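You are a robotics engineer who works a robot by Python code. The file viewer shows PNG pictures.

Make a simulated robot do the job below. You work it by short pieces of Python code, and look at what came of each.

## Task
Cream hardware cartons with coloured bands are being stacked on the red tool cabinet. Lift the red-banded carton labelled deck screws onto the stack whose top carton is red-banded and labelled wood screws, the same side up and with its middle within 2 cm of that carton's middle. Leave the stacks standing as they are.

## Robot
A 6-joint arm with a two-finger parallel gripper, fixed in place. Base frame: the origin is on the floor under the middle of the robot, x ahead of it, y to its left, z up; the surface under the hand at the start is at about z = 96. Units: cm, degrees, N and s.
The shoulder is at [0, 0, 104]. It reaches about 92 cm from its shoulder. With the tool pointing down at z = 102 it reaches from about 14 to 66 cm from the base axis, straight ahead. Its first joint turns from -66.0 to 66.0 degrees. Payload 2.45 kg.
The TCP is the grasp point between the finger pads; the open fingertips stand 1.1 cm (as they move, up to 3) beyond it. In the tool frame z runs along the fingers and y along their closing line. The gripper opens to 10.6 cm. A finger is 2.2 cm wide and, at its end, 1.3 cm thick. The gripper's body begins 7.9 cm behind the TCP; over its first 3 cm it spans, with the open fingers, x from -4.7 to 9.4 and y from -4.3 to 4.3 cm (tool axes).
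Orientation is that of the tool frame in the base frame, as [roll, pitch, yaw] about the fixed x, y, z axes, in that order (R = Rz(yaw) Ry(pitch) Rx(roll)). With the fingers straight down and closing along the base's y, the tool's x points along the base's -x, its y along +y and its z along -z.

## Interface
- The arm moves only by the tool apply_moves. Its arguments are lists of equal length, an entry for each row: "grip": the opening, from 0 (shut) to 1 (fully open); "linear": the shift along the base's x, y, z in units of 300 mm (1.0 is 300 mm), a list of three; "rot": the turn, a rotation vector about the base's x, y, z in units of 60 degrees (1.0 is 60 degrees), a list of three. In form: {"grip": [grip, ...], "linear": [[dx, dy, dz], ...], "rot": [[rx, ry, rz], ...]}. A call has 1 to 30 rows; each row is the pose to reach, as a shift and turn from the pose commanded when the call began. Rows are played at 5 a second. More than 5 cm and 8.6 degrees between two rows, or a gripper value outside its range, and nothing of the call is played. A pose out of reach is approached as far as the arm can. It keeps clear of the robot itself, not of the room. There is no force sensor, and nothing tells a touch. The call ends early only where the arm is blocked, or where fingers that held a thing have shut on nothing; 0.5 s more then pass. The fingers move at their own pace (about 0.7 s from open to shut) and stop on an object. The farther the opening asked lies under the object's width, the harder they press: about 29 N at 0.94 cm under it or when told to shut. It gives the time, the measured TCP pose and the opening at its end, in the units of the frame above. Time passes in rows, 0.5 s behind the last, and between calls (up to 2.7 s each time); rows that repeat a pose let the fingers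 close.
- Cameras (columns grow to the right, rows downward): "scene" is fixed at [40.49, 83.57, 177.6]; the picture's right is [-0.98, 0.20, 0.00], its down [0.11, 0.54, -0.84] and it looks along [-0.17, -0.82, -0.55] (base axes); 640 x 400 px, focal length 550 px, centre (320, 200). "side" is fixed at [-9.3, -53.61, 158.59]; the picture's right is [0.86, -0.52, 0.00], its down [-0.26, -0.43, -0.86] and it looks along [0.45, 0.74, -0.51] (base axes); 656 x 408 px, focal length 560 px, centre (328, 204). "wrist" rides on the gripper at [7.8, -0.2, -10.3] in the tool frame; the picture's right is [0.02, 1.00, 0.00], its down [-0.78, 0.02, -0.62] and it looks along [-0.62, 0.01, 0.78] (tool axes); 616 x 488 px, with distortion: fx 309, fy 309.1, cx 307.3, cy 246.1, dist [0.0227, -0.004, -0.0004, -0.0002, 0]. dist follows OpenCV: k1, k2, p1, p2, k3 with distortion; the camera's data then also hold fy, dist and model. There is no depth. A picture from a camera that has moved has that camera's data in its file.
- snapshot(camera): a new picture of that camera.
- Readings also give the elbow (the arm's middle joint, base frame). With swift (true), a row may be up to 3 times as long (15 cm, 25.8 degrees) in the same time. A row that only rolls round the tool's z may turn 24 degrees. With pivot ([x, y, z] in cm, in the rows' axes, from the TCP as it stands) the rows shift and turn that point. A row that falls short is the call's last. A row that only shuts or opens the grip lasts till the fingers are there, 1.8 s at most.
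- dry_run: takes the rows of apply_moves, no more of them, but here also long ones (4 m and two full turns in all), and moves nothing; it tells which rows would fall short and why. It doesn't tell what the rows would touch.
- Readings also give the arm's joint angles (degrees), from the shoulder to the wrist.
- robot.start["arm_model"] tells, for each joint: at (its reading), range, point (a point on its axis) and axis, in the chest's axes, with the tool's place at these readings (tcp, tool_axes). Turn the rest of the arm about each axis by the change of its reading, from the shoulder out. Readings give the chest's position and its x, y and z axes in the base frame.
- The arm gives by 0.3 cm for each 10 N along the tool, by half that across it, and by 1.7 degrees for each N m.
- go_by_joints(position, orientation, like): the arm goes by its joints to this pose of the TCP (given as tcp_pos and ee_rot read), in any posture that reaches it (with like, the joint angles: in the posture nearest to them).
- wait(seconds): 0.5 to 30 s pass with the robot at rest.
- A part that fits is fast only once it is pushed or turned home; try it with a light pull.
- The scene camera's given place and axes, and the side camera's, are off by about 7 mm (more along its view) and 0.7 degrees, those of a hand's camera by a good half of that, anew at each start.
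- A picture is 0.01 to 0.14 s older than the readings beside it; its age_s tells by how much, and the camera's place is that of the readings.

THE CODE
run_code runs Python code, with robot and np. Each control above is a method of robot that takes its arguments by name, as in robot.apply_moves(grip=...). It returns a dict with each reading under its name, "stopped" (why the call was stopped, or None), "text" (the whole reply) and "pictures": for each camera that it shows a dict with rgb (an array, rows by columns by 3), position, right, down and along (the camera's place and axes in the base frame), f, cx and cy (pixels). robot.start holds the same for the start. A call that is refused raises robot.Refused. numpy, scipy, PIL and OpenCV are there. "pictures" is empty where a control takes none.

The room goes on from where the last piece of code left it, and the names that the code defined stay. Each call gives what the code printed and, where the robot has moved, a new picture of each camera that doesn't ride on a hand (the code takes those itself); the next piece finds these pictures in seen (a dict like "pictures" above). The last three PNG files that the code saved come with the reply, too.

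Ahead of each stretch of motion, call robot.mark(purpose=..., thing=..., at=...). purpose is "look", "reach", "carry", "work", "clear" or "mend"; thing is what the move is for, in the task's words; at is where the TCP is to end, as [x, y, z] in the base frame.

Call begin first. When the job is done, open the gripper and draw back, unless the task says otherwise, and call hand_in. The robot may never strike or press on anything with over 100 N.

Request:
begin()

```text
The code runs in /workdir/runs/start0.
time_s: 0.0
tcp_pos: [39.18, -12.94, 126.98]
ee_rot: [179.9, 0.1, 179.9]
gripper_width: 10.6
joint angles: [18.3, 12.3, 0.0, 58.3, 0.0, 89.9, -18.3]
elbow: [6.17, -1.83, 134.73]
chest position: [0.09, 0.05, 103.94]
chest axes: [[1.0, 0.0, 0.0], [0.0, 1.0, 0.0], [0.0, 0.0, 1.0]]
at 0 s; pictures: scene, side
```

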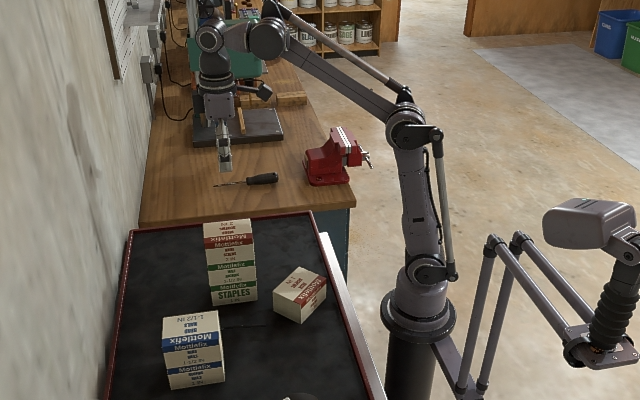

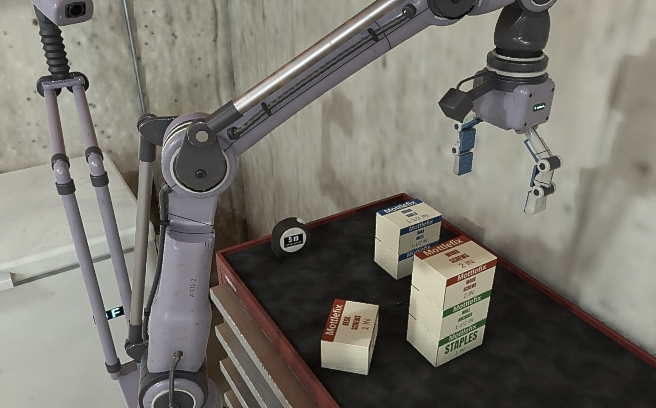

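```python
from PIL import Image
import cv2
print({k:v for k,v in robot.start.items() if k not in('pictures',)})
P=robot.start['pictures']
for k,v in P.items():
    print(k,{a:b for a,b in v.items() if a!='rgb'})
w=robot.snapshot(camera='wrist')
print(w['text'])
W0=w['pictures']['wrist']
print({a:b for a,b in W0.items() if a!='rgb'})
def crop(p,box,s,name):
    im=Image.fromarray(np.asarray(p['rgb']).astype(np.uint8)).crop(box)
    im=im.resize((im.width*s,im.height*s),Image.LANCZOS); im.save(name)
crop(P['scene'],(140,200,350,400),5,'a.png')
crop(P['side'],(300,180,520,390),5,'b.png')
crop(W0,(0,0,616,488),2,'c.png')
```

```text
{'stopped': None, 'text': 'time_s: 0.0\ntcp_pos: [39.18, -12.94, 126.98]\nee_rot: [179.9, 0.1, 179.9]\ngripper_width: 10.6\njoint angles: [18.3, 12.3, 0.0, 58.3, 0.0, 89.9, -18.3]\nelbow: [6.17, -1.83, 134.73]\nchest position: [0.09, 0.05, 103.94]\nchest axes: [[1.0, 0.0, 0.0], [0.0, 1.0, 0.0], [0.0, 0.0, 1.0]]', 'time_s': 0.0, 'tcp_pos': [39.18, -12.94, 126.98], 'ee_rot': [179.9, 0.1, 179.9], 'gripper_width': 10.6, 'joint angles': [18.3, 12.3, 0.0, 58.3, 0.0, 89.9, -18.3], 'elbow': [6.17, -1.83, 134.73], 'chest position': [0.09, 0.05, 103.94], 'chest axes': [[1.0, 0.0, 0.0], [0.0, 1.0, 0.0], [0.0, 0.0, 1.0]], 'arm_model': {'at': [18.32, 12.32, 0.0, 58.34, 0.01, 89.89, -18.33], 'range': [[-64.0, 64.0], [-52.0, 84.0], [0.0, 0.0], [28.0, 167.0], [-164.0, 164.0], [-115.0, 115.0], [-172.0, 172.0]], 'point': [[0.0, 0.0, -11.5], [0.0, 0.0, 0.0], [1.9, -0.63, 9.14], [6.32, -2.09, 30.48], [29.59, -9.8, 45.6], [39.09, -12.94, 45.6], [39.1, -12.94, 39.2]], 'axis': [[0.0, 0.0, -1.0], [0.0, 0.0, 0.0], [0.0, 0.0, 0.0], [0.0, 0.0, 0.0], [0.9493, -0.3143, 0.0], [0.3143, 0.9493, 0.0002], [0.0019, -0.0004, -1.0]], 'slides': [False, False, False, False, False, False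, False], 'tcp': [39.13, -12.95, 23.0], 'tool_axes': [[-1.0, -0.0002, -0.0019], [-0.0002, 1.0, -0.0004], [0.0019, -0.0004, -1.0]]}}
scene {'position': array([ 40.49,  83.57, 177.6 ]), 'right': array([-0.9792,  0.203 ,  0.    ]), 'down': array([ 0.1114,  0.5375, -0.8359]), 'along': array([-0.1697, -0.8185, -0.5489]), 'f': 549.5, 'cx': 320.0, 'cy': 200.0, 'age_s': 0.081}
wrist {'position': array([ 31.42, -13.15, 137.33]), 'right': array([-0.0212,  0.9998, -0.0012]), 'down': array([0.7828, 0.0173, 0.6221]), 'along': array([ 0.622 ,  0.0122, -0.783 ]), 'f': 309.0, 'cx': 307.3, 'cy': 246.1, 'fy': 309.1, 'dist': array([ 0.0227, -0.004 , -0.0004, -0.0002,  0.    ]), 'model': 'radial', 'age_s': 0.023}
side {'position': array([ -9.3 , -53.61, 158.59]), 'right': array([ 0.8554, -0.518 ,  0.    ]), 'down': array([-0.2616, -0.432 , -0.8631]), 'along': array([ 0.4471,  0.7383, -0.505 ]), 'f': 560.5, 'cx': 328.0, 'cy': 204.0, 'age_s': 0.048}
taken
{'position': array([ 31.42, -13.15, 137.33]), 'right': array([-0.0212,  0.9998, -0.0012]), 'down': array([0.7828, 0.0173, 0.6221]), 'along': array([ 0.622 ,  0.0122, -0.783 ]), 'f': 309.0, 'cx': 307.3, 'cy': 246.1, 'fy': 309.1, 'dist': array([ 0.0227, -0.004 , -0.0004, -0.0002,  0.    ]), 'model': 'radial', 'age_s': 0.023}
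at 0 s; pictures: a.png, b.png, c.png
```

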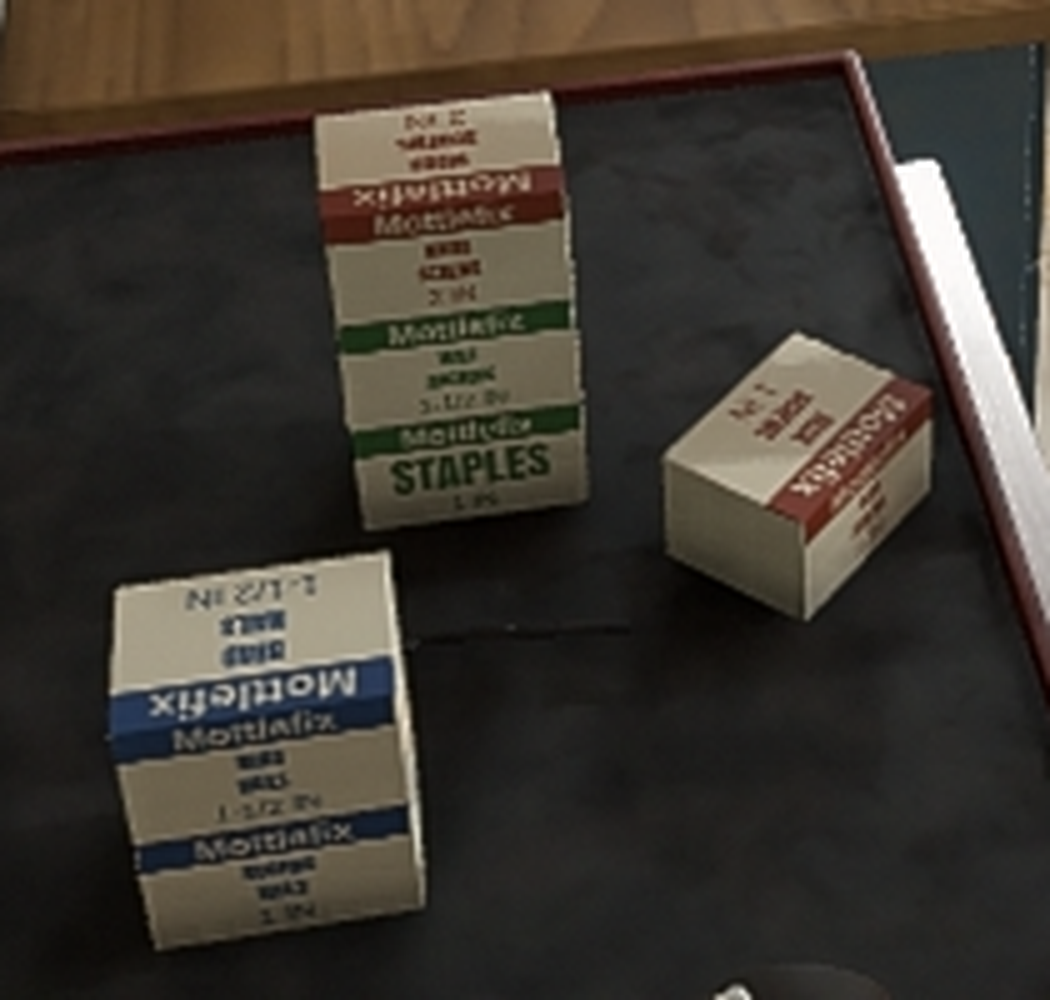

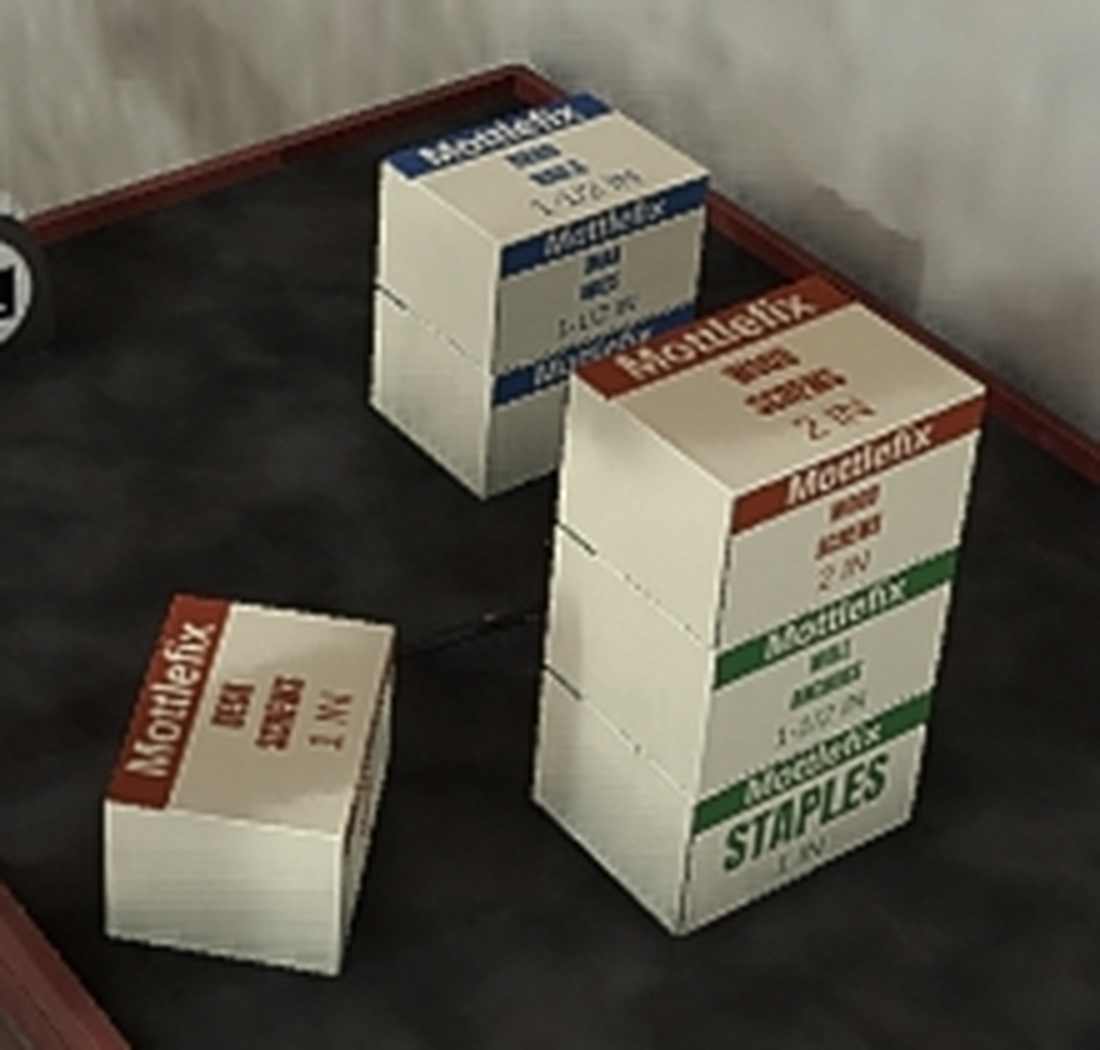

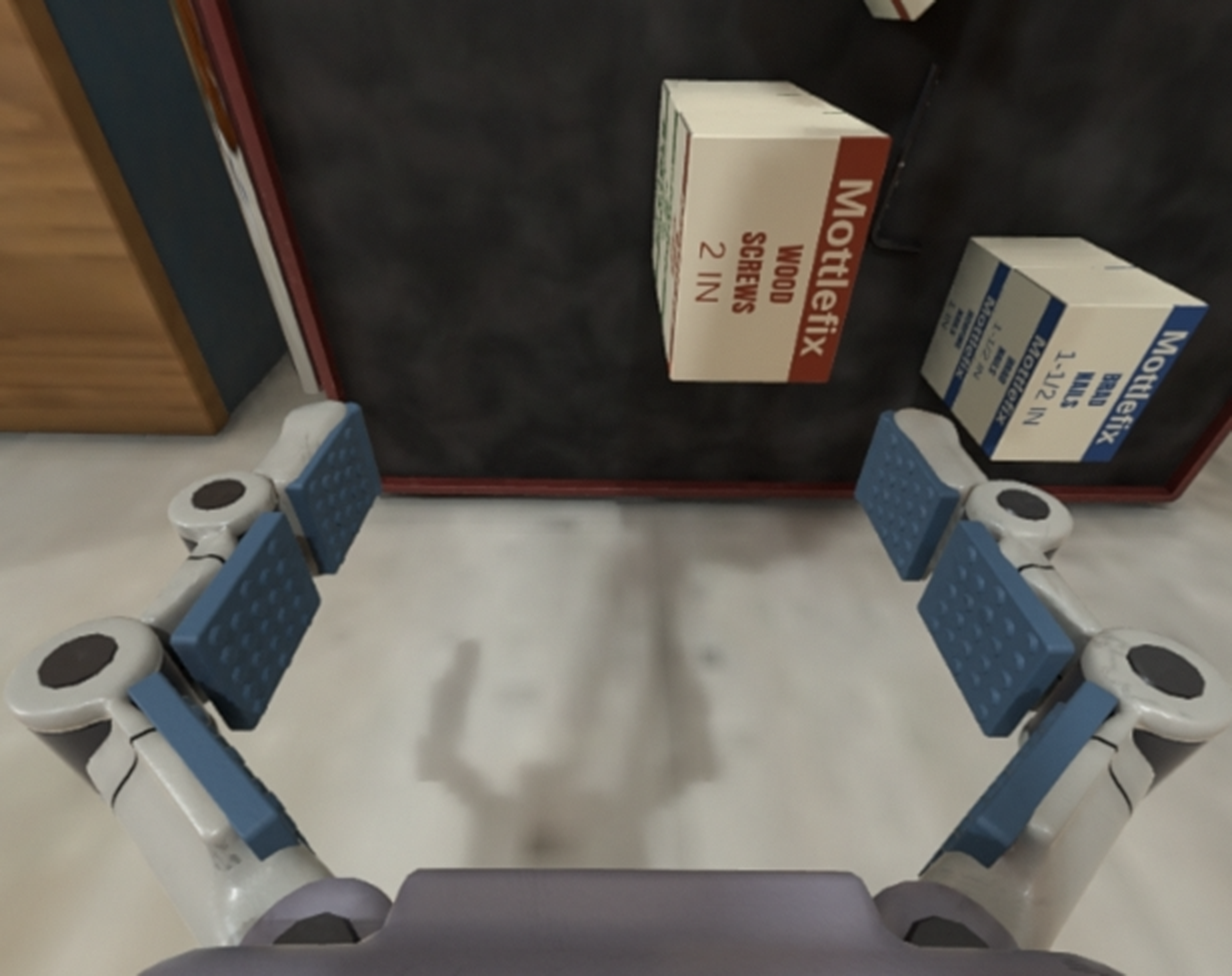

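```python
from scipy.spatial.transform import Rotation as Rot
from scipy.optimize import least_squares
def cam(p):
    R=np.array([p['right'],p['down'],p['along']],float)
    u,s,vt=np.linalg.svd(R); R=u@vt
    return dict(R=R,t=np.array(p['position'],float),f=p['f'],fy=p.get('fy',p['f']),cx=p['cx'],cy=p['cy'],dist=np.array(p.get('dist',np.zeros(5)),float))
def proj(c,X,d=None):
    R=c['R'];t=c['t']
    if d is not None:
        R=Rot.from_rotvec(np.radians(d[3:])).as_matrix()@R; t=t+c['R'].T@d[:3]
    Y=(np.atleast_2d(X)-t)@R.T
    x=Y[:,0]/Y[:,2];y=Y[:,1]/Y[:,2];r2=x*x+y*y
    k1,k2,p1,p2,k3=c['dist']; s=1+k1*r2+k2*r2**2
    xd=x*s+2*p1*x*y+p2*(r2+2*x*x); yd=y*s+p1*(r2+2*y*y)+2*p2*x*y
    return np.c_[c['f']*xd+c['cx'],c['fy']*yd+c['cy']]
C={'scene':cam(P['scene']),'side':cam(P['side']),'w0':cam(W0)}
sc=lambda x,y:('scene',(140+x/5-.5,200+y/5-.5))
sd=lambda x,y:('side',(300+x/5-.5,180+y/5-.5))
w0=lambda x,y:('w0',(x/2-.5,y/2-.5))
# box: cx,cy,yaw,L,W,ztop ; corner (sx,sy,top)
obs={'S':[((1,-1,1),[sc(314,117),sd(987,388),w0(671,380)]),((-1,-1,1),[sc(551,91),sd(735,498),w0(690,135)]),((-1,1,1),[sc(564,191),sd(573,366),w0(891,138)]),((1,1,1),[sc(322,217),sd(820,275),w0(828,382)]),
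 ((-1,-1,0),[sd(680,937),w0(664,80)]),((-1,1,0),[sd(532,797),sc(588,500),w0(789,82)]),((1,1,0),[sc(365,530)]),((1,-1,0),[sd(912,818)])],
 'D':[((-1,1,1),[sc(931,390),sd(105,803)]),((1,1,1),[sc(806,519),sd(175,595)]),((1,-1,1),[sc(664,456),sd(396,625)]),((-1,-1,1),[sc(797,333),sd(340,836)]),
 ((-1,1,0),[sc(929,490),sd(108,935)]),((1,1,0),[sc(806,621)]),((1,-1,0),[sc(667,555)]),((-1,-1,0),[sd(337,976)])],
 'B':[((1,-1,1),[sc(115,587),sd(710,175),w0(991,459)]),((-1,-1,1),[sc(388,550),sd(500,245),w0(1066,304)]),((-1,1,1),[sc(394,697),sd(382,160),w0(1209,306)]),((1,1,1),[sc(108,737),sd(590,92),w0(1110,461)]),
 ((-1,-1,0),[sd(485,499),w0(972,237)]),((-1,1,0),[sd(370,402),sc(426,905),w0(1081,238)]),((1,1,0),[sc(156,950)]),((1,-1,0),[w0(921,371)])]}
def corner(b,k,z0):
    a=np.radians(b[2]); ex=np.array([np.cos(a),np.sin(a)]); ey=np.array([-ex[1],ex[0]])
    p=b[:2]+ex*k[0]*b[3]/2+ey*k[1]*b[4]/2
    return np.r_[p,b[5] if k[2] else z0]
def unpack(x):
    return {'S':x[0:6],'D':x[6:12],'B':x[12:18]},x[18],{'scene':x[19:25],'side':x[25:31],'w':x[31:37]}
def res(x):
    B,z0,d=unpack(x); r=[]
    for n,l in obs.items():
        for k,oo in l:
            X=corner(B[n],k,z0)
            for cn,uv in oo:
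                r+=list((proj(C[cn],X,d['w' if cn[0]=='w' else cn])[0]-uv)/0.7)
    for cn,s in(('scene',1),('side',1),('w',.55)):
        r+=list(d[cn]/(s*np.array([.45,.45,.8,.45,.45,.45])))
    r.append((z0-96)/.5)
    return np.array(r)
x0=np.r_[40,-3,0,10,8,113, 26,5,50,9,7,101, 48,15,0,9,7,107,96,np.zeros(18)]
s=least_squares(res,x0,loss='soft_l1'); B,z0,d=unpack(s.x)
np.set_printoptions(precision=2,suppress=True)
print(B,z0,d); print(res(s.x)); print(np.sqrt(np.diag(np.linalg.inv(s.jac.T@s.jac)))[:19])
```

```text
{'S': array([ 40.18,  -7.12,   0.19,   9.45,   6.94, 112.54]), 'D': array([ 26.74,  -0.72,  45.64,   9.35,   6.91, 101.58]), 'B': array([ 48.13,  12.83,   0.08,   9.44,   6.95, 106.98])} 96.1113567477139 {'scene': array([ 0.36,  0.09,  0.06, -0.34, -0.02,  0.58]), 'side': array([ 0.04, -0.16, -0.14, -0.35, -0.07, -0.19]), 'w': array([-0.03,  0.02,  0.29,  0.4 ,  0.23, -0.07])}
[ 0.57 -0.35  0.5   0.03 -0.06 -0.05 -0.72 -0.08  0.39 -0.56  0.36  0.09
  0.38 -0.35 -0.37  0.93  0.09 -0.46 -0.39  0.2  -0.83 -0.21 -0.64 -0.06
 -0.25  0.24 -0.2   0.42  0.3   0.07 -0.06 -0.05  0.49  0.21 -0.75 -0.01
 -0.39  0.14  0.2   0.1   0.18 -1.17 -0.52  0.77  0.13 -0.12 -0.09 -0.13
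 -1.12  0.41 -0.37 -0.45  0.74  0.4   0.25 -0.66 -0.21  0.2  -0.1   0.08
  0.5  -0.24 -0.18 -0.24  0.69  0.5   0.34 -0.81 -0.33 -0.03 -0.19  0.74
  0.55  0.41  0.88  0.15  0.75 -0.34  0.46 -0.44  0.37 -0.4   0.58 -0.07
 -0.72 -0.18 -0.66 -0.33 -0.45  0.04 -1.11  0.15  0.58  0.43 -0.52  0.67
  0.25  0.09 -0.16 -0.19 -0.15  0.76  0.8   0.21  0.08 -0.76 -0.05  1.28
  0.08 -0.35 -0.18 -0.77 -0.15 -0.43 -0.13  0.09  0.66  1.63  0.91 -0.29
  0.22]
[0.3  0.25 0.32 0.08 0.07 0.32 0.3  0.26 0.52 0.13 0.09 0.36 0.33 0.3
 0.39 0.08 0.08 0.33 0.38]
at 0 s; pictures: none, as the robot has not moved
```

```python
cmd=dict(p=np.array([39.18,-12.94,126.98]),yaw=-0.1)
def ease(t): return t*t*(3-2*t)
def bez(Pts,u):
    Q=[np.array(p,float) for p in Pts]
    while len(Q)>1: Q=[a*(1-u)+b*u for a,b in zip(Q[:-1],Q[1:])]
    return Q[0]
def rows(ps,yaws,gs):
    return dict(grip=[float(g) for g in gs],linear=[((np.array(p)-cmd['p'])/30).tolist() for p in ps],rot=[[0,0,float((y-cmd['yaw'])/60)] for y in yaws])
def play(ps,yaws,gs):
    r=robot.apply_moves(**rows(ps,yaws,gs)); print(r['text'],r['stopped'])
    cmd['p']=np.array(ps[-1],float); cmd['yaw']=yaws[-1]; return r
n=13
us=[ease((i+1)/n) for i in range(n)]
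T=np.array([26.74,-0.72,107.5])
ps=[bez([cmd['p'],[30,-3.5,127],[26.74,-0.72,124],T],u) for u in us]
yaws=[cmd['yaw']+(45.6-cmd['yaw'])*ease(min(1,(i+1)/9)) for i in range(n)]
gs=[1.0]*n
print(np.c_[np.array(ps),yaws])
dr=robot.dry_run(**rows(ps,yaws,gs)); print(dr['text'])
dr=robot.dry_run(**rows([T,[26.74,-.72,99.7],[26.74,-.72,119],[40.18,-7.12,119],[40.18,-7.12,116]],[45.6,45.6,45.6,0,0],[1]*5)); print(dr['text'])
```

```text
[[ 38.72 -12.47 126.98   1.47]
 [ 37.5  -11.22 126.94   5.67]
 [ 35.78  -9.47 126.8   11.75]
 [ 33.84  -7.52 126.41  18.96]
 [ 31.93  -5.63 125.64  26.54]
 [ 30.24  -3.99 124.33  33.75]
 [ 28.88  -2.69 122.38  39.83]
 [ 27.9   -1.77 119.8   44.03]
 [ 27.27  -1.19 116.73  45.6 ]
 [ 26.93  -0.88 113.48  45.6 ]
 [ 26.78  -0.75 110.49  45.6 ]
 [ 26.74  -0.72 108.32  45.6 ]
 [ 26.74  -0.72 107.5   45.6 ]]
every row is in reach
every row is in reach
at 0 s; pictures: scene, side
```

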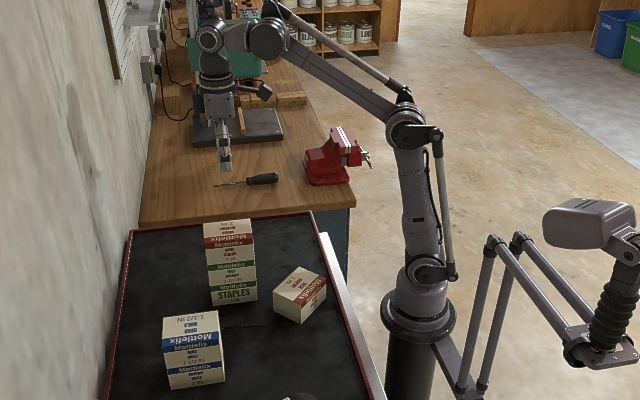

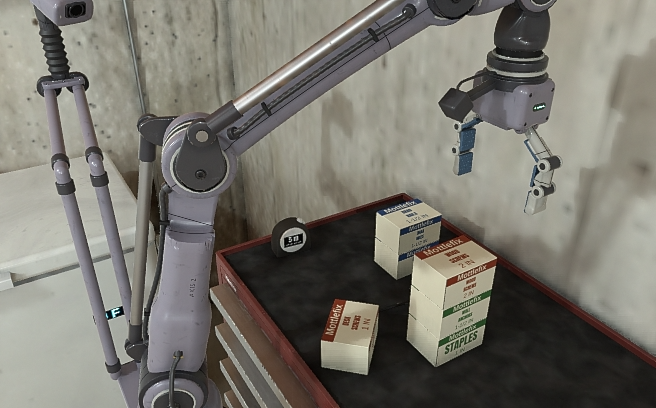

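```python
robot.mark(purpose='reach',thing='red-banded carton labelled deck screws',at=[26.74,-0.72,99.7])
r=play(ps,yaws,gs)
W1=robot.snapshot(camera='wrist')['pictures']['wrist']; C['w1']=cam(W1)
def overlay(p,c,dd,boxes,name,s=2):
    im=cv2.resize(np.asarray(p['rgb']).astype(np.uint8),None,fx=s,fy=s,interpolation=cv2.INTER_CUBIC)
    for b,zb in boxes:
        for k in [(i,j,l) for i in(-1,1) for j in(-1,1) for l in(0,1)]:
            uv=(proj(c,corner(b,k,zb),dd)[0]+.5)*s
            if abs(uv).max()<5000: cv2.circle(im,tuple(int(round(a)) for a in uv),3,(0,255,0) if k[2] else (255,0,255),-1)
    Image.fromarray(im).save(name)
overlay(W1,C['w1'],d['w'],[(B['D'],z0),(B['S'],z0),(B['B'],z0)],'c.png')
```

```text
time_s: 3.1
tcp_pos: [26.77, -0.63, 107.46]
ee_rot: [-179.9, 0.2, -134.3]
gripper_width: 10.6
joint angles: [1.5, -22.9, 0.0, 95.3, 0.0, 89.7, -47.2]
elbow: [-12.09, 0.29, 132.46]
joints allow a turn about the tool's z of: [220.0, -120.0]
chest position: [0.09, 0.05, 103.94]
chest axes: [[1.0, 0.0, 0.0], [0.0, 1.0, 0.0], [0.0, 0.0, 1.0]] None
at 3 s; pictures: scene, side, c.png
```

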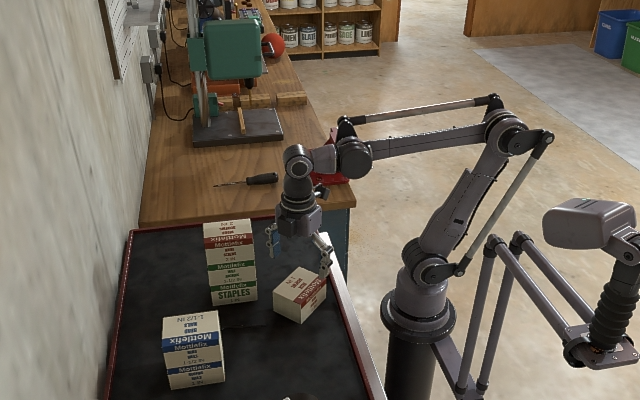

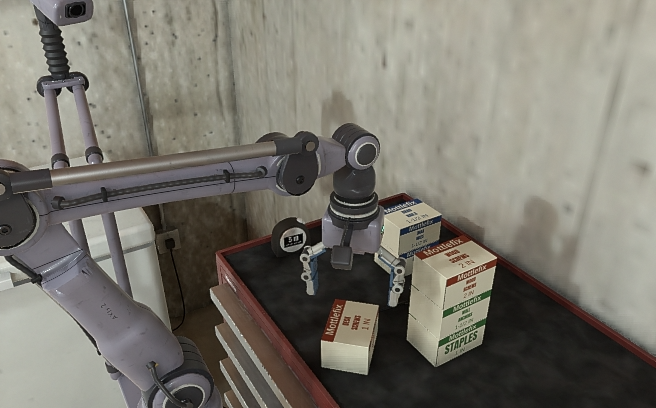

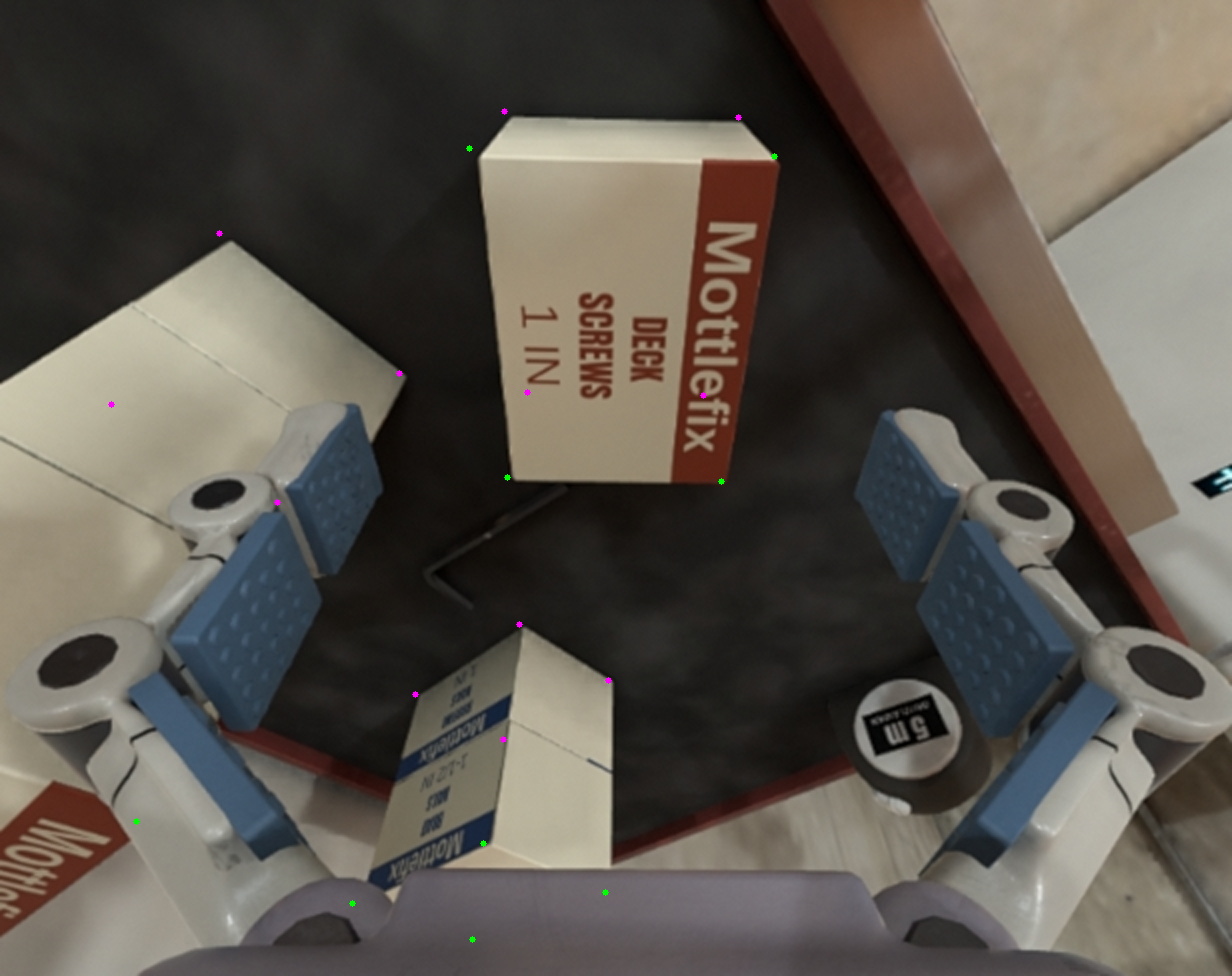

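```python
w1=lambda x,y:('w1',(x/2-.5,y/2-.5))
obs['D']+=[((-1,-1,1),[w1(479,157)]),((-1,1,1),[w1(780,161)]),((1,1,1),[w1(727,484)]),((1,-1,1),[w1(513,480)]),((-1,-1,0),[w1(512,117)]),((-1,1,0),[w1(741,121)])]
obs['S']+=[((-1,-1,0),[w1(231,240)]),((-1,1,0),[w1(407,377)])]
obs['B']+=[((-1,-1,0),[w1(524,626)]),((-1,1,0),[w1(613,683)]),((-1,-1,1),[w1(492,845)]),((1,-1,0),[w1(420,695)])]
s=least_squares(res,s.x,loss='soft_l1'); B,z0,d=unpack(s.x)
print(B,z0,d); print(np.abs(res(s.x)).max(),res(s.x).std()); print(np.sqrt(np.diag(np.linalg.inv(s.jac.T@s.jac)))[:19])
```

```text
{'S': array([ 39.84,  -7.01,   0.11,   9.47,   6.94, 112.63]), 'D': array([ 26.39,  -0.67,  45.84,   9.36,   6.89, 101.69]), 'B': array([ 47.81,  12.97,  -0.09,   9.44,   6.96, 107.08])} 96.17747285872888 {'scene': array([ 0.56,  0.08, -0.09, -0.38, -0.09,  0.66]), 'side': array([-0.2 , -0.1 , -0.33, -0.4 ,  0.01, -0.15]), 'w': array([ 0.05, -0.14, -0.04,  0.34,  0.24, -0.15])}
1.4568378418448196 0.5300641574254966
[0.12 0.14 0.33 0.06 0.05 0.28 0.11 0.13 0.3  0.08 0.05 0.29 0.19 0.22
 0.37 0.06 0.06 0.28 0.3 ]
at 3 s; pictures: none, as the robot has not moved
```

```python
G=np.array([26.40,-0.72,99.8])
robot.mark(purpose='reach',thing='red-banded carton labelled deck screws',at=G.tolist())
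n=6
ps=[cmd['p']+(G-cmd['p'])*ease((i+1)/n) for i in range(n)]+[G]
gs=list(np.linspace(.98,.86,n))+[0.53]
r=play(ps,[45.7]*(n+1),gs)
W2=robot.snapshot(camera='wrist')['pictures']['wrist']; C['w2']=cam(W2)
overlay(W2,C['w2'],d['w'],[(B['D'],z0),(B['S'],z0),(B['B'],z0)],'c.png')
rG=r
```

```text
time_s: 5.2
tcp_pos: [26.21, -0.64, 100.03]
ee_rot: [-179.6, 0.1, -134.3]
gripper_width: 6.99
joint angles: [1.3, -19.8, 0.0, 112.2, -0.2, 89.6, -47.0]
elbow: [-10.59, 0.12, 133.47]
joints allow a turn about the tool's z of: [220.0, -120.0]
chest position: [0.09, 0.05, 103.94]
chest axes: [[1.0, 0.0, 0.0], [0.0, 1.0, 0.0], [0.0, 0.0, 1.0]] None
at 5 s; pictures: scene, side, c.png
```

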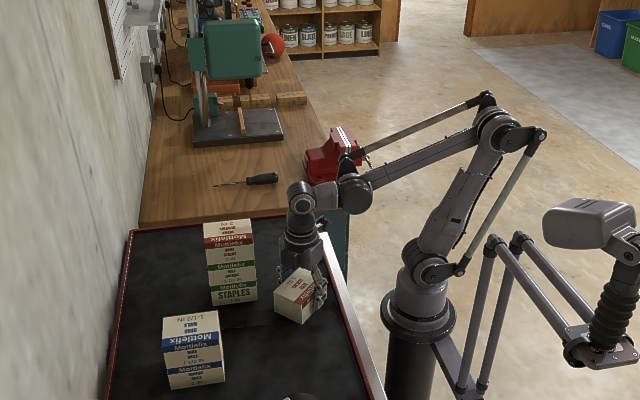

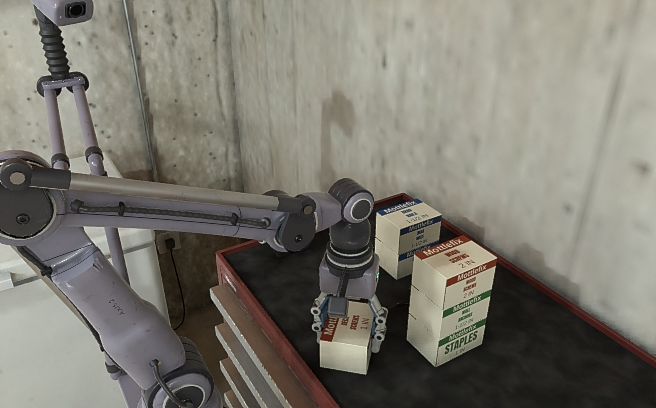

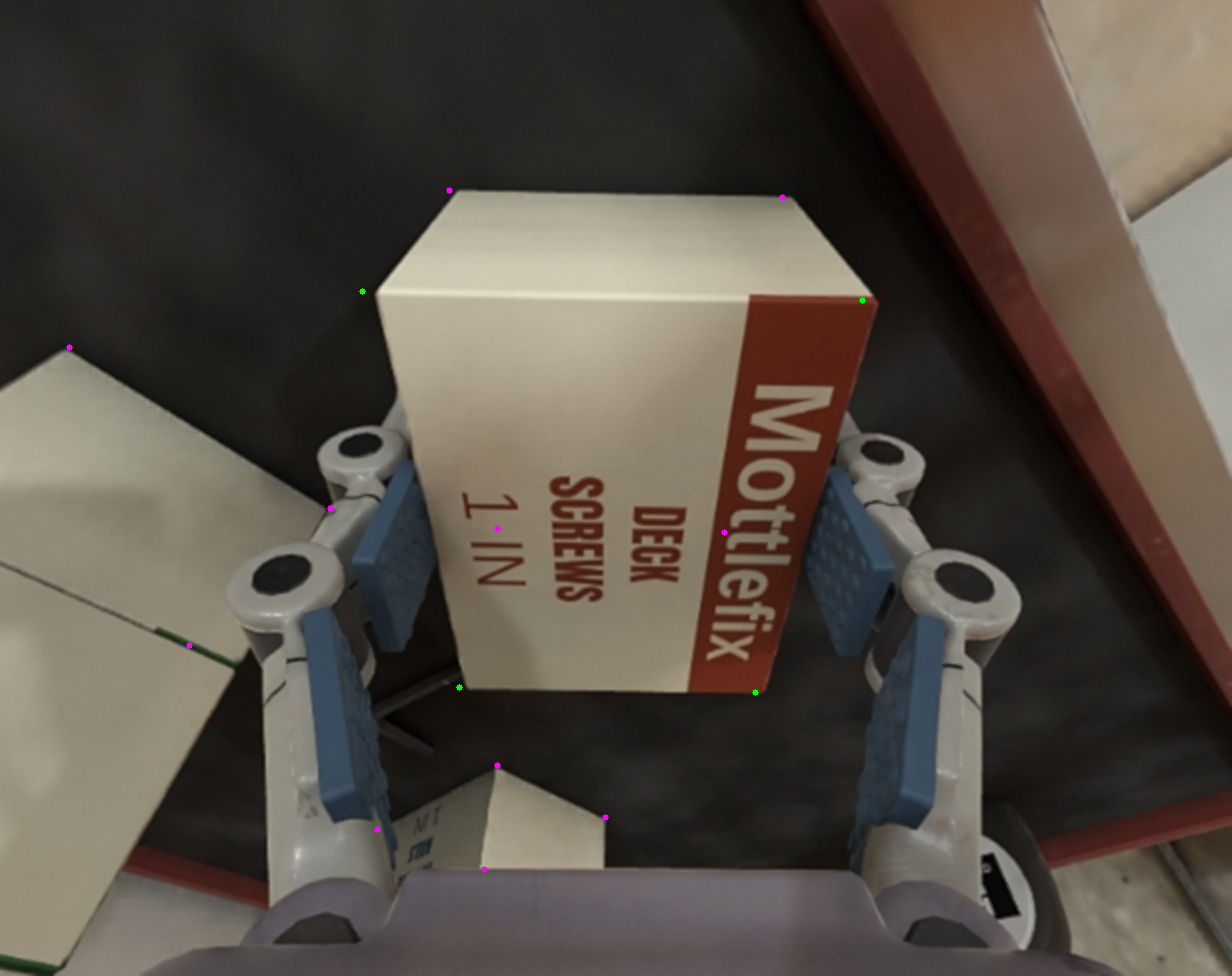

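```python
H=np.array([39.86,-7.03,118.6])
ctrl=[cmd['p'],[26.4,-.72,116],[25,-.2,123],[37,-5.8,122.5],H]
uu=np.linspace(0,1,400); cur=np.array([bez(ctrl,u) for u in uu])
L=np.r_[0,np.cumsum(np.linalg.norm(np.diff(cur,axis=0),axis=1))]
at=lambda f:np.array([np.interp(f*L[-1],L,cur[:,i]) for i in range(3)])
yw=lambda f:45.7+(0.0-45.7)*ease(np.clip((f-.15)/.8,0,1))
S=B['S']; lo=np.array([S[0]-S[3]/2,S[1]-S[4]/2,z0]); hi=np.array([S[0]+S[3]/2,S[1]+S[4]/2,S[5]])
cl=[]
for f in np.linspace(0,1,100):
    p=at(f); b=np.array([p[0],p[1],yw(f),9.45,6.95,0])
    pts=np.array([corner(b,(i,j,0),p[2]-3.85) for i in np.linspace(-1,1,9) for j in np.linspace(-1,1,7)])
    cl.append(np.linalg.norm(pts-np.clip(pts,lo,hi),axis=1).min())
print('clearance',np.array(cl)[::6],min(cl))
n=16; fs=[ease((i+1)/n) for i in range(n)]
assert min(cl)>1.8
robot.mark(purpose='carry',thing='red-banded carton labelled deck screws',at=[39.86,-7.03,116.4])
r=play([at(f) for f in fs],[yw(f) for f in fs],[0.53]*n)
W3=robot.snapshot(camera='wrist')['pictures']['wrist']; C['w3']=cam(W3)
overlay(W3,C['w3'],d['w'],[(B['S'],z0),(B['B'],z0)],'c.png')
sd3=robot.snapshot(camera='side')['pictures']['side']; sc3=robot.snapshot(camera='scene')['pictures']['scene']
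crop(sc3,(150,140,320,320),5,'a.png'); crop(sd3,(370,160,550,380),5,'b.png')
```

```text
clearance [4.76 4.76 4.77 4.77 4.63 4.34 3.91 3.33 2.58 1.9  2.67 3.76 4.38 4.54
 4.33 3.77 2.81] 1.901722786240151
time_s: 8.9
tcp_pos: [39.75, -6.85, 118.8]
ee_rot: [180.0, 0.0, -180.0]
gripper_width: 6.99
joint angles: [9.9, 4.3, 0.0, 77.6, 0.0, 90.0, -10.1]
elbow: [2.51, -0.56, 135.33]
joints allow a turn about the tool's z of: [180.0, -160.0]
chest position: [0.09, 0.05, 103.94]
chest axes: [[1.0, 0.0, 0.0], [0.0, 1.0, 0.0], [0.0, 0.0, 1.0]] None
at 9 s; pictures: scene, side, c.png, a.png, b.png
```

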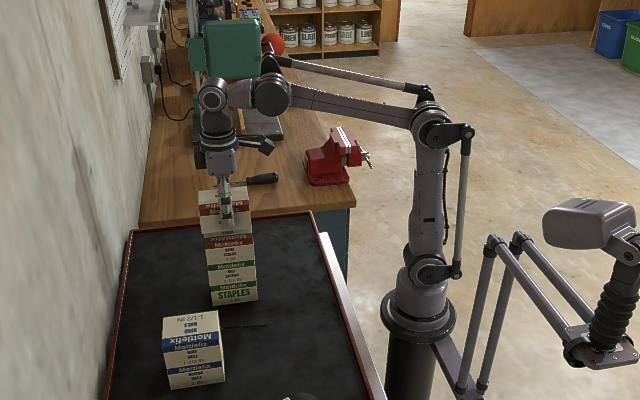

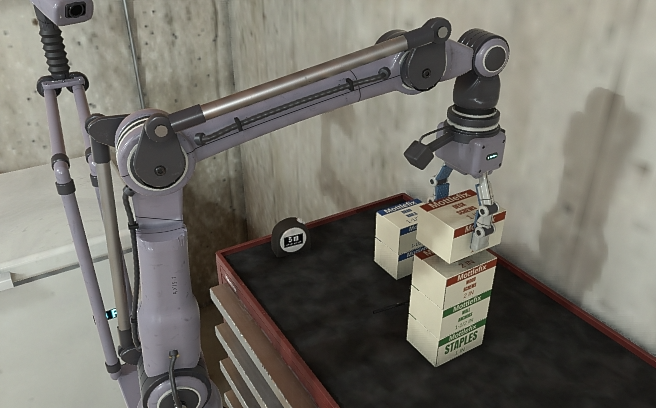

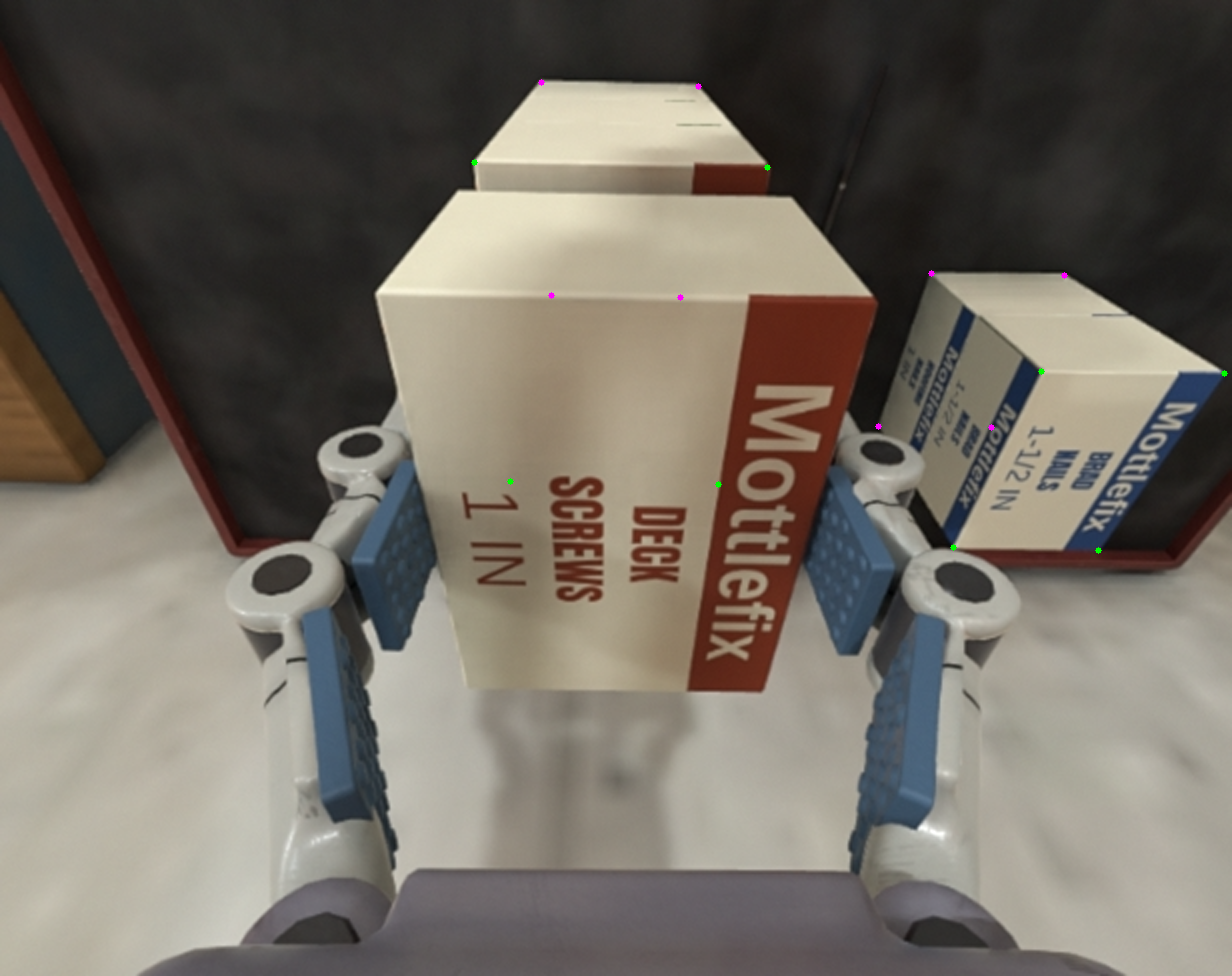

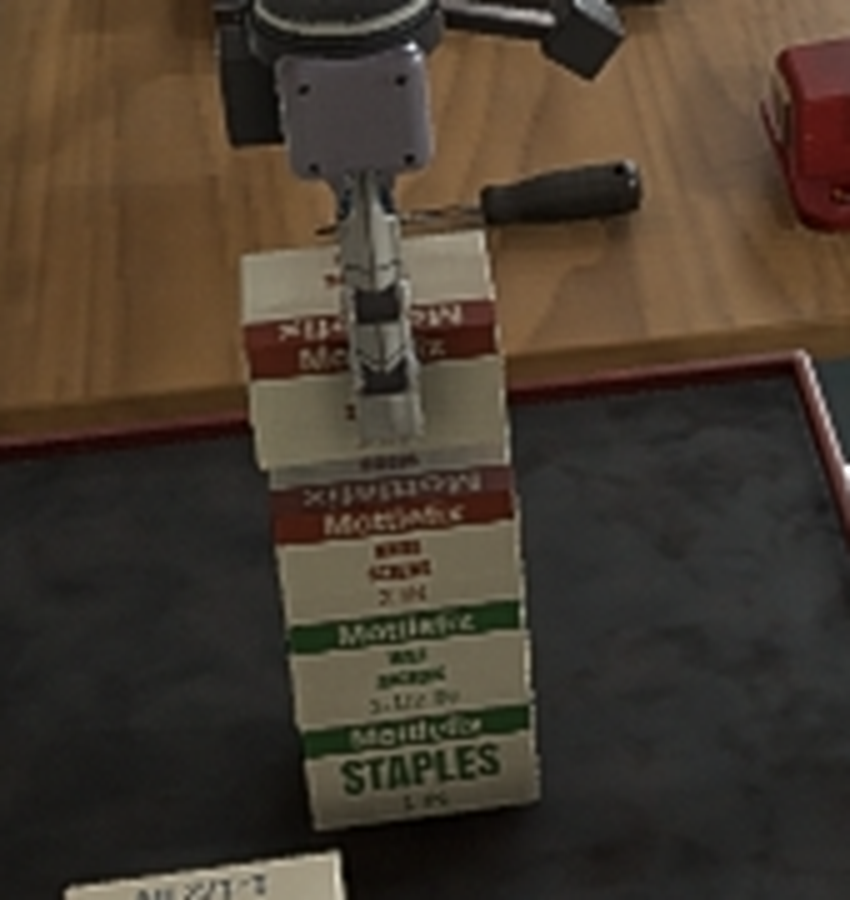

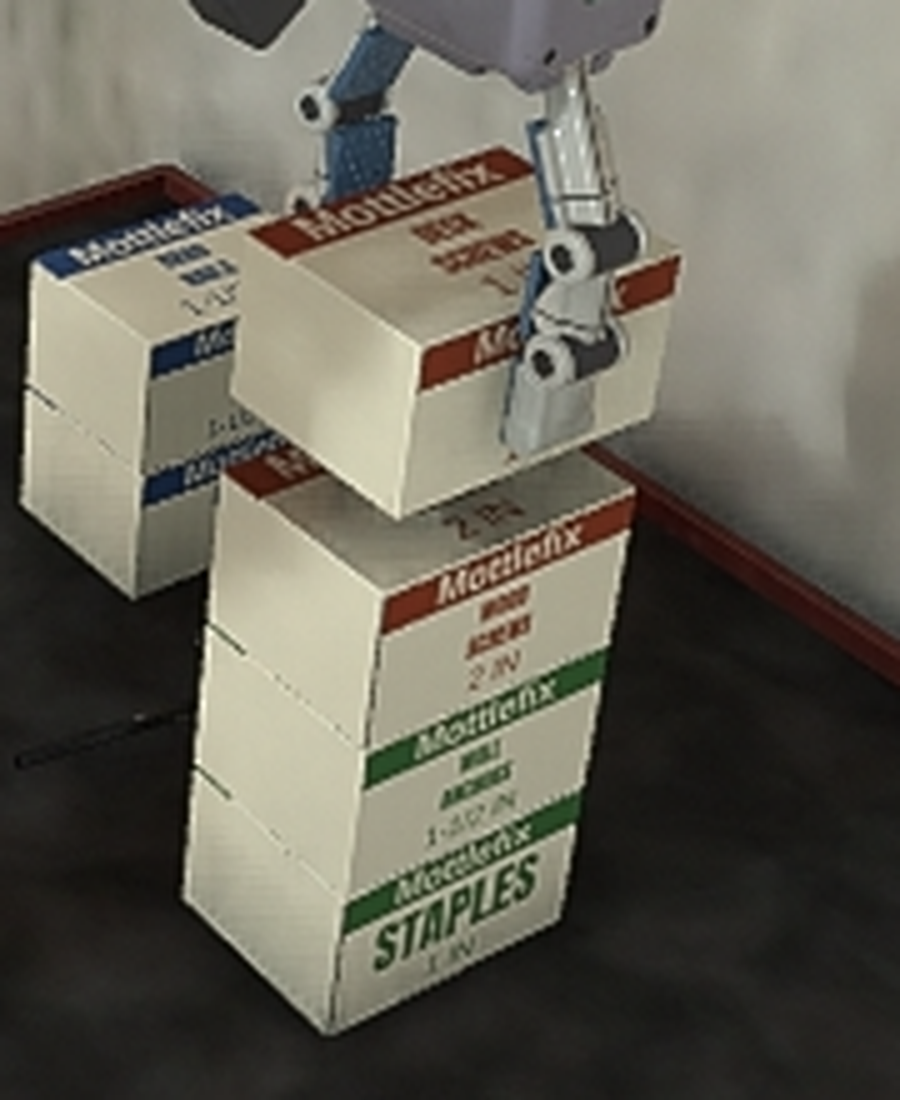

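```python
sc2=lambda x,y:('scene',(150+x/5-.5,140+y/5-.5))
sd2=lambda x,y:('side',(370+x/5-.5,160+y/5-.5))
w3=lambda x,y:('w3',(x/2-.5,y/2-.5))
oh=[((-1,-1,1),[w3(377,293),sd2(422,347),sc2(484,230)]),((-1,1,1),[w3(878,299),sd2(245,229)]),((1,1,1),[w3(764,692),sd2(500,146),sc2(244,326)]),((1,-1,1),[w3(467,687),sd2(683,253),sc2(242,256)]),
((-1,-1,0),[w3(459,190),sd2(398,520)]),((-1,1,0),[w3(792,197),sd2(230,394)]),((1,1,0),[sc2(259,471)]),((1,-1,0),[sd2(655,413)])]
def fitbox(oh,x0):
    def rr(x):
        return np.concatenate([proj(C[cn],corner(x[:6],k,x[6]),d['w' if cn[0]=='w' else cn])[0]-uv for k,oo in oh for cn,uv in oo])
    q=least_squares(rr,x0); print(q.x,'rms',q.fun.std()); return q.x
hb=fitbox(oh,[39.8,-7,0,9.4,7,120,115]); print(B['S'])
```

```text
[ 39.92  -6.94   0.05   9.43   6.94 120.52 115.  ] rms 0.9816763462076589
[ 39.84  -7.01   0.11   9.47   6.94 112.63]
at 9 s; pictures: none, as the robot has not moved
```

```python
Pl=cmd['p']+np.array([-.08,-.07,-2.42])
robot.mark(purpose='carry',thing='red-banded carton labelled deck screws',at=Pl.tolist())
fs=[.2,.52,.8,.95,1]
r=play([cmd['p']+(Pl-cmd['p'])*f for f in fs],[0]*5,[.53]*5)
W4=robot.snapshot(camera='wrist')['pictures']['wrist']; crop(W4,(0,0,616,488),2,'c.png')
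sd3=robot.snapshot(camera='side')['pictures']['side']; crop(sd3,(370,160,550,380),5,'b.png')
```

```text
time_s: 10.2
tcp_pos: [39.61, -7.04, 116.43]
ee_rot: [-179.8, 0.1, -179.8]
gripper_width: 6.99
joint angles: [9.9, 3.1, 0.0, 82.4, -0.2, 89.8, -10.1]
elbow: [1.93, -0.08, 135.22]
joints allow a turn about the tool's z of: [180.0, -160.0]
chest position: [0.09, 0.05, 103.94]
chest axes: [[1.0, 0.0, 0.0], [0.0, 1.0, 0.0], [0.0, 0.0, 1.0]] None
at 10 s; pictures: scene, side, c.png, b.png
```

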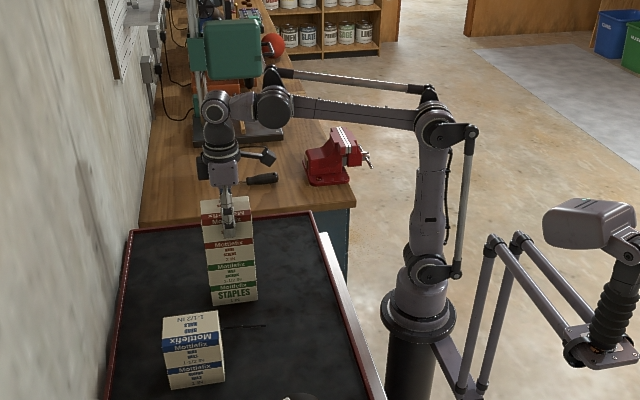

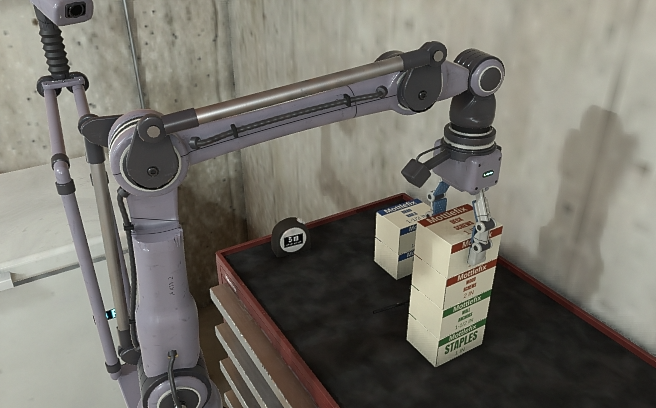

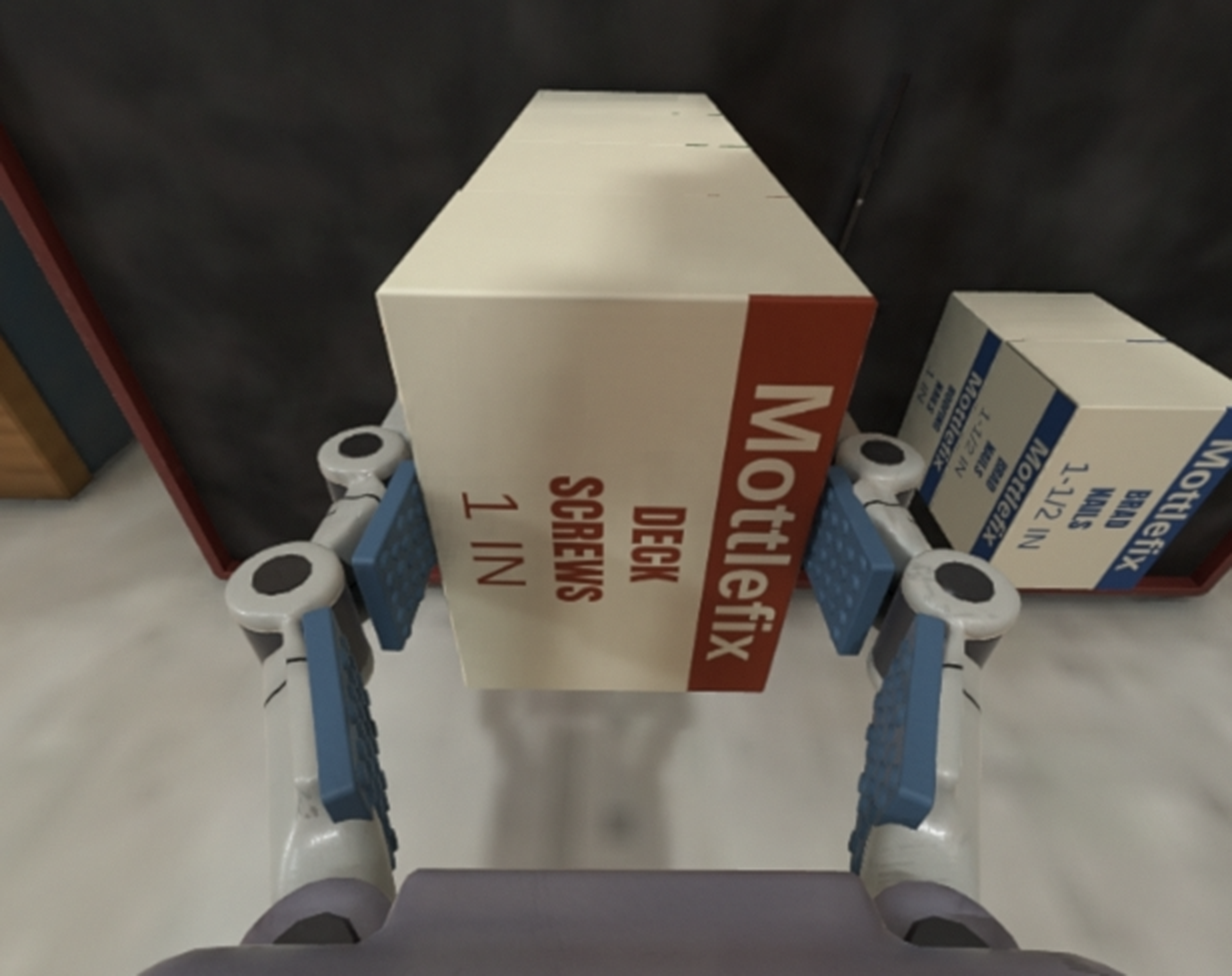

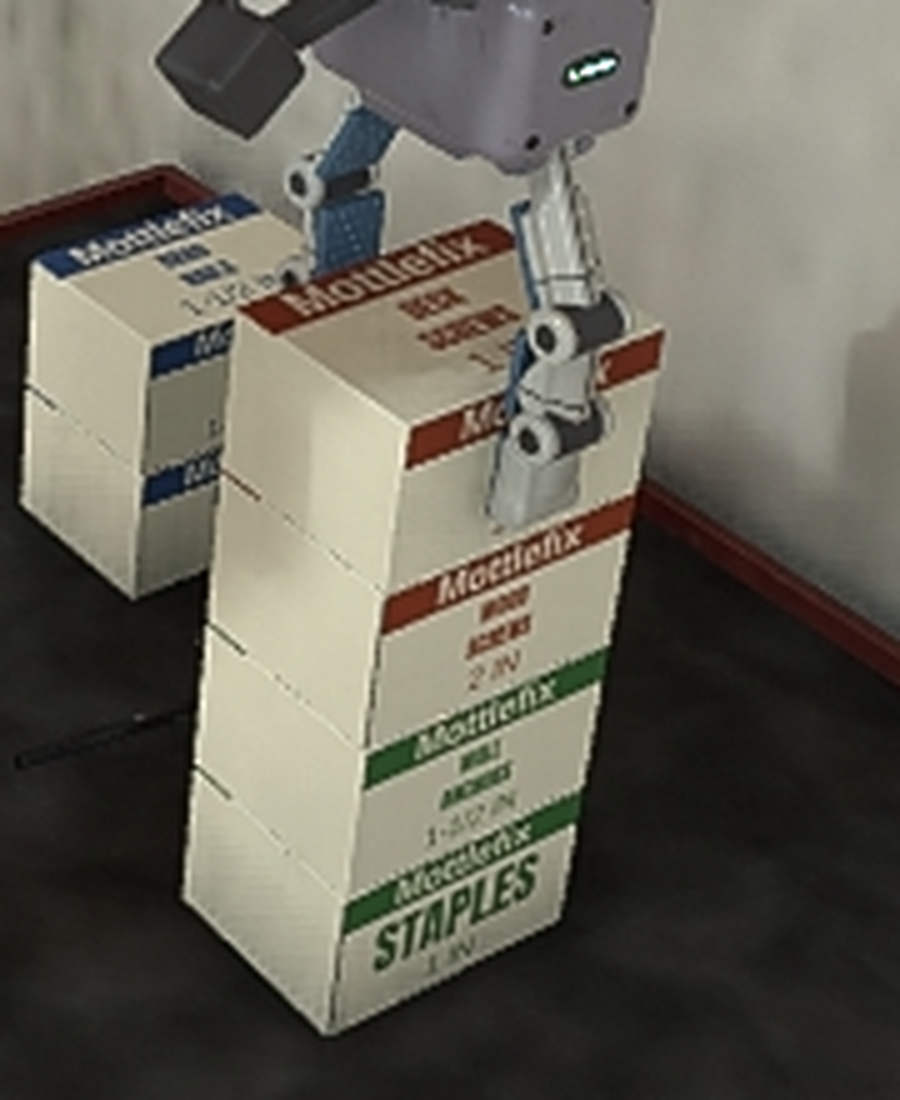

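```python
U=cmd['p']+np.array([0,0,14.])
robot.mark(purpose='clear',thing='red-banded carton labelled deck screws',at=U.tolist())
n=8
r=play([cmd['p'].copy()]+[cmd['p']+(U-cmd['p'])*ease((i+1)/n) for i in range(n)],[0]*(n+1),[1.0]*(n+1))
W5=robot.snapshot(camera='wrist')['pictures']['wrist']; C['w5']=cam(W5)
ideal=B['S'].copy(); ideal[5]+=5.5
overlay(W5,C['w5'],d['w'],[(ideal,z0),(B['B'],z0)],'c.png')
sd3=robot.snapshot(camera='side')['pictures']['side']; sc3=robot.snapshot(camera='scene')['pictures']['scene']
crop(sc3,(150,140,320,320),5,'a.png'); crop(sd3,(370,160,550,380),5,'b.png')
```

```text
time_s: 12.8
tcp_pos: [39.77, -6.98, 130.14]
ee_rot: [-179.8, 0.1, -179.8]
gripper_width: 10.55
joint angles: [9.9, 15.7, 0.0, 49.6, -0.2, 89.9, -10.0]
elbow: [8.08, -1.43, 133.98]
joints allow a turn about the tool's z of: [180.0, -160.0]
chest position: [0.09, 0.05, 103.94]
chest axes: [[1.0, 0.0, 0.0], [0.0, 1.0, 0.0], [0.0, 0.0, 1.0]] None
at 13 s; pictures: scene, side, c.png, a.png, b.png
```

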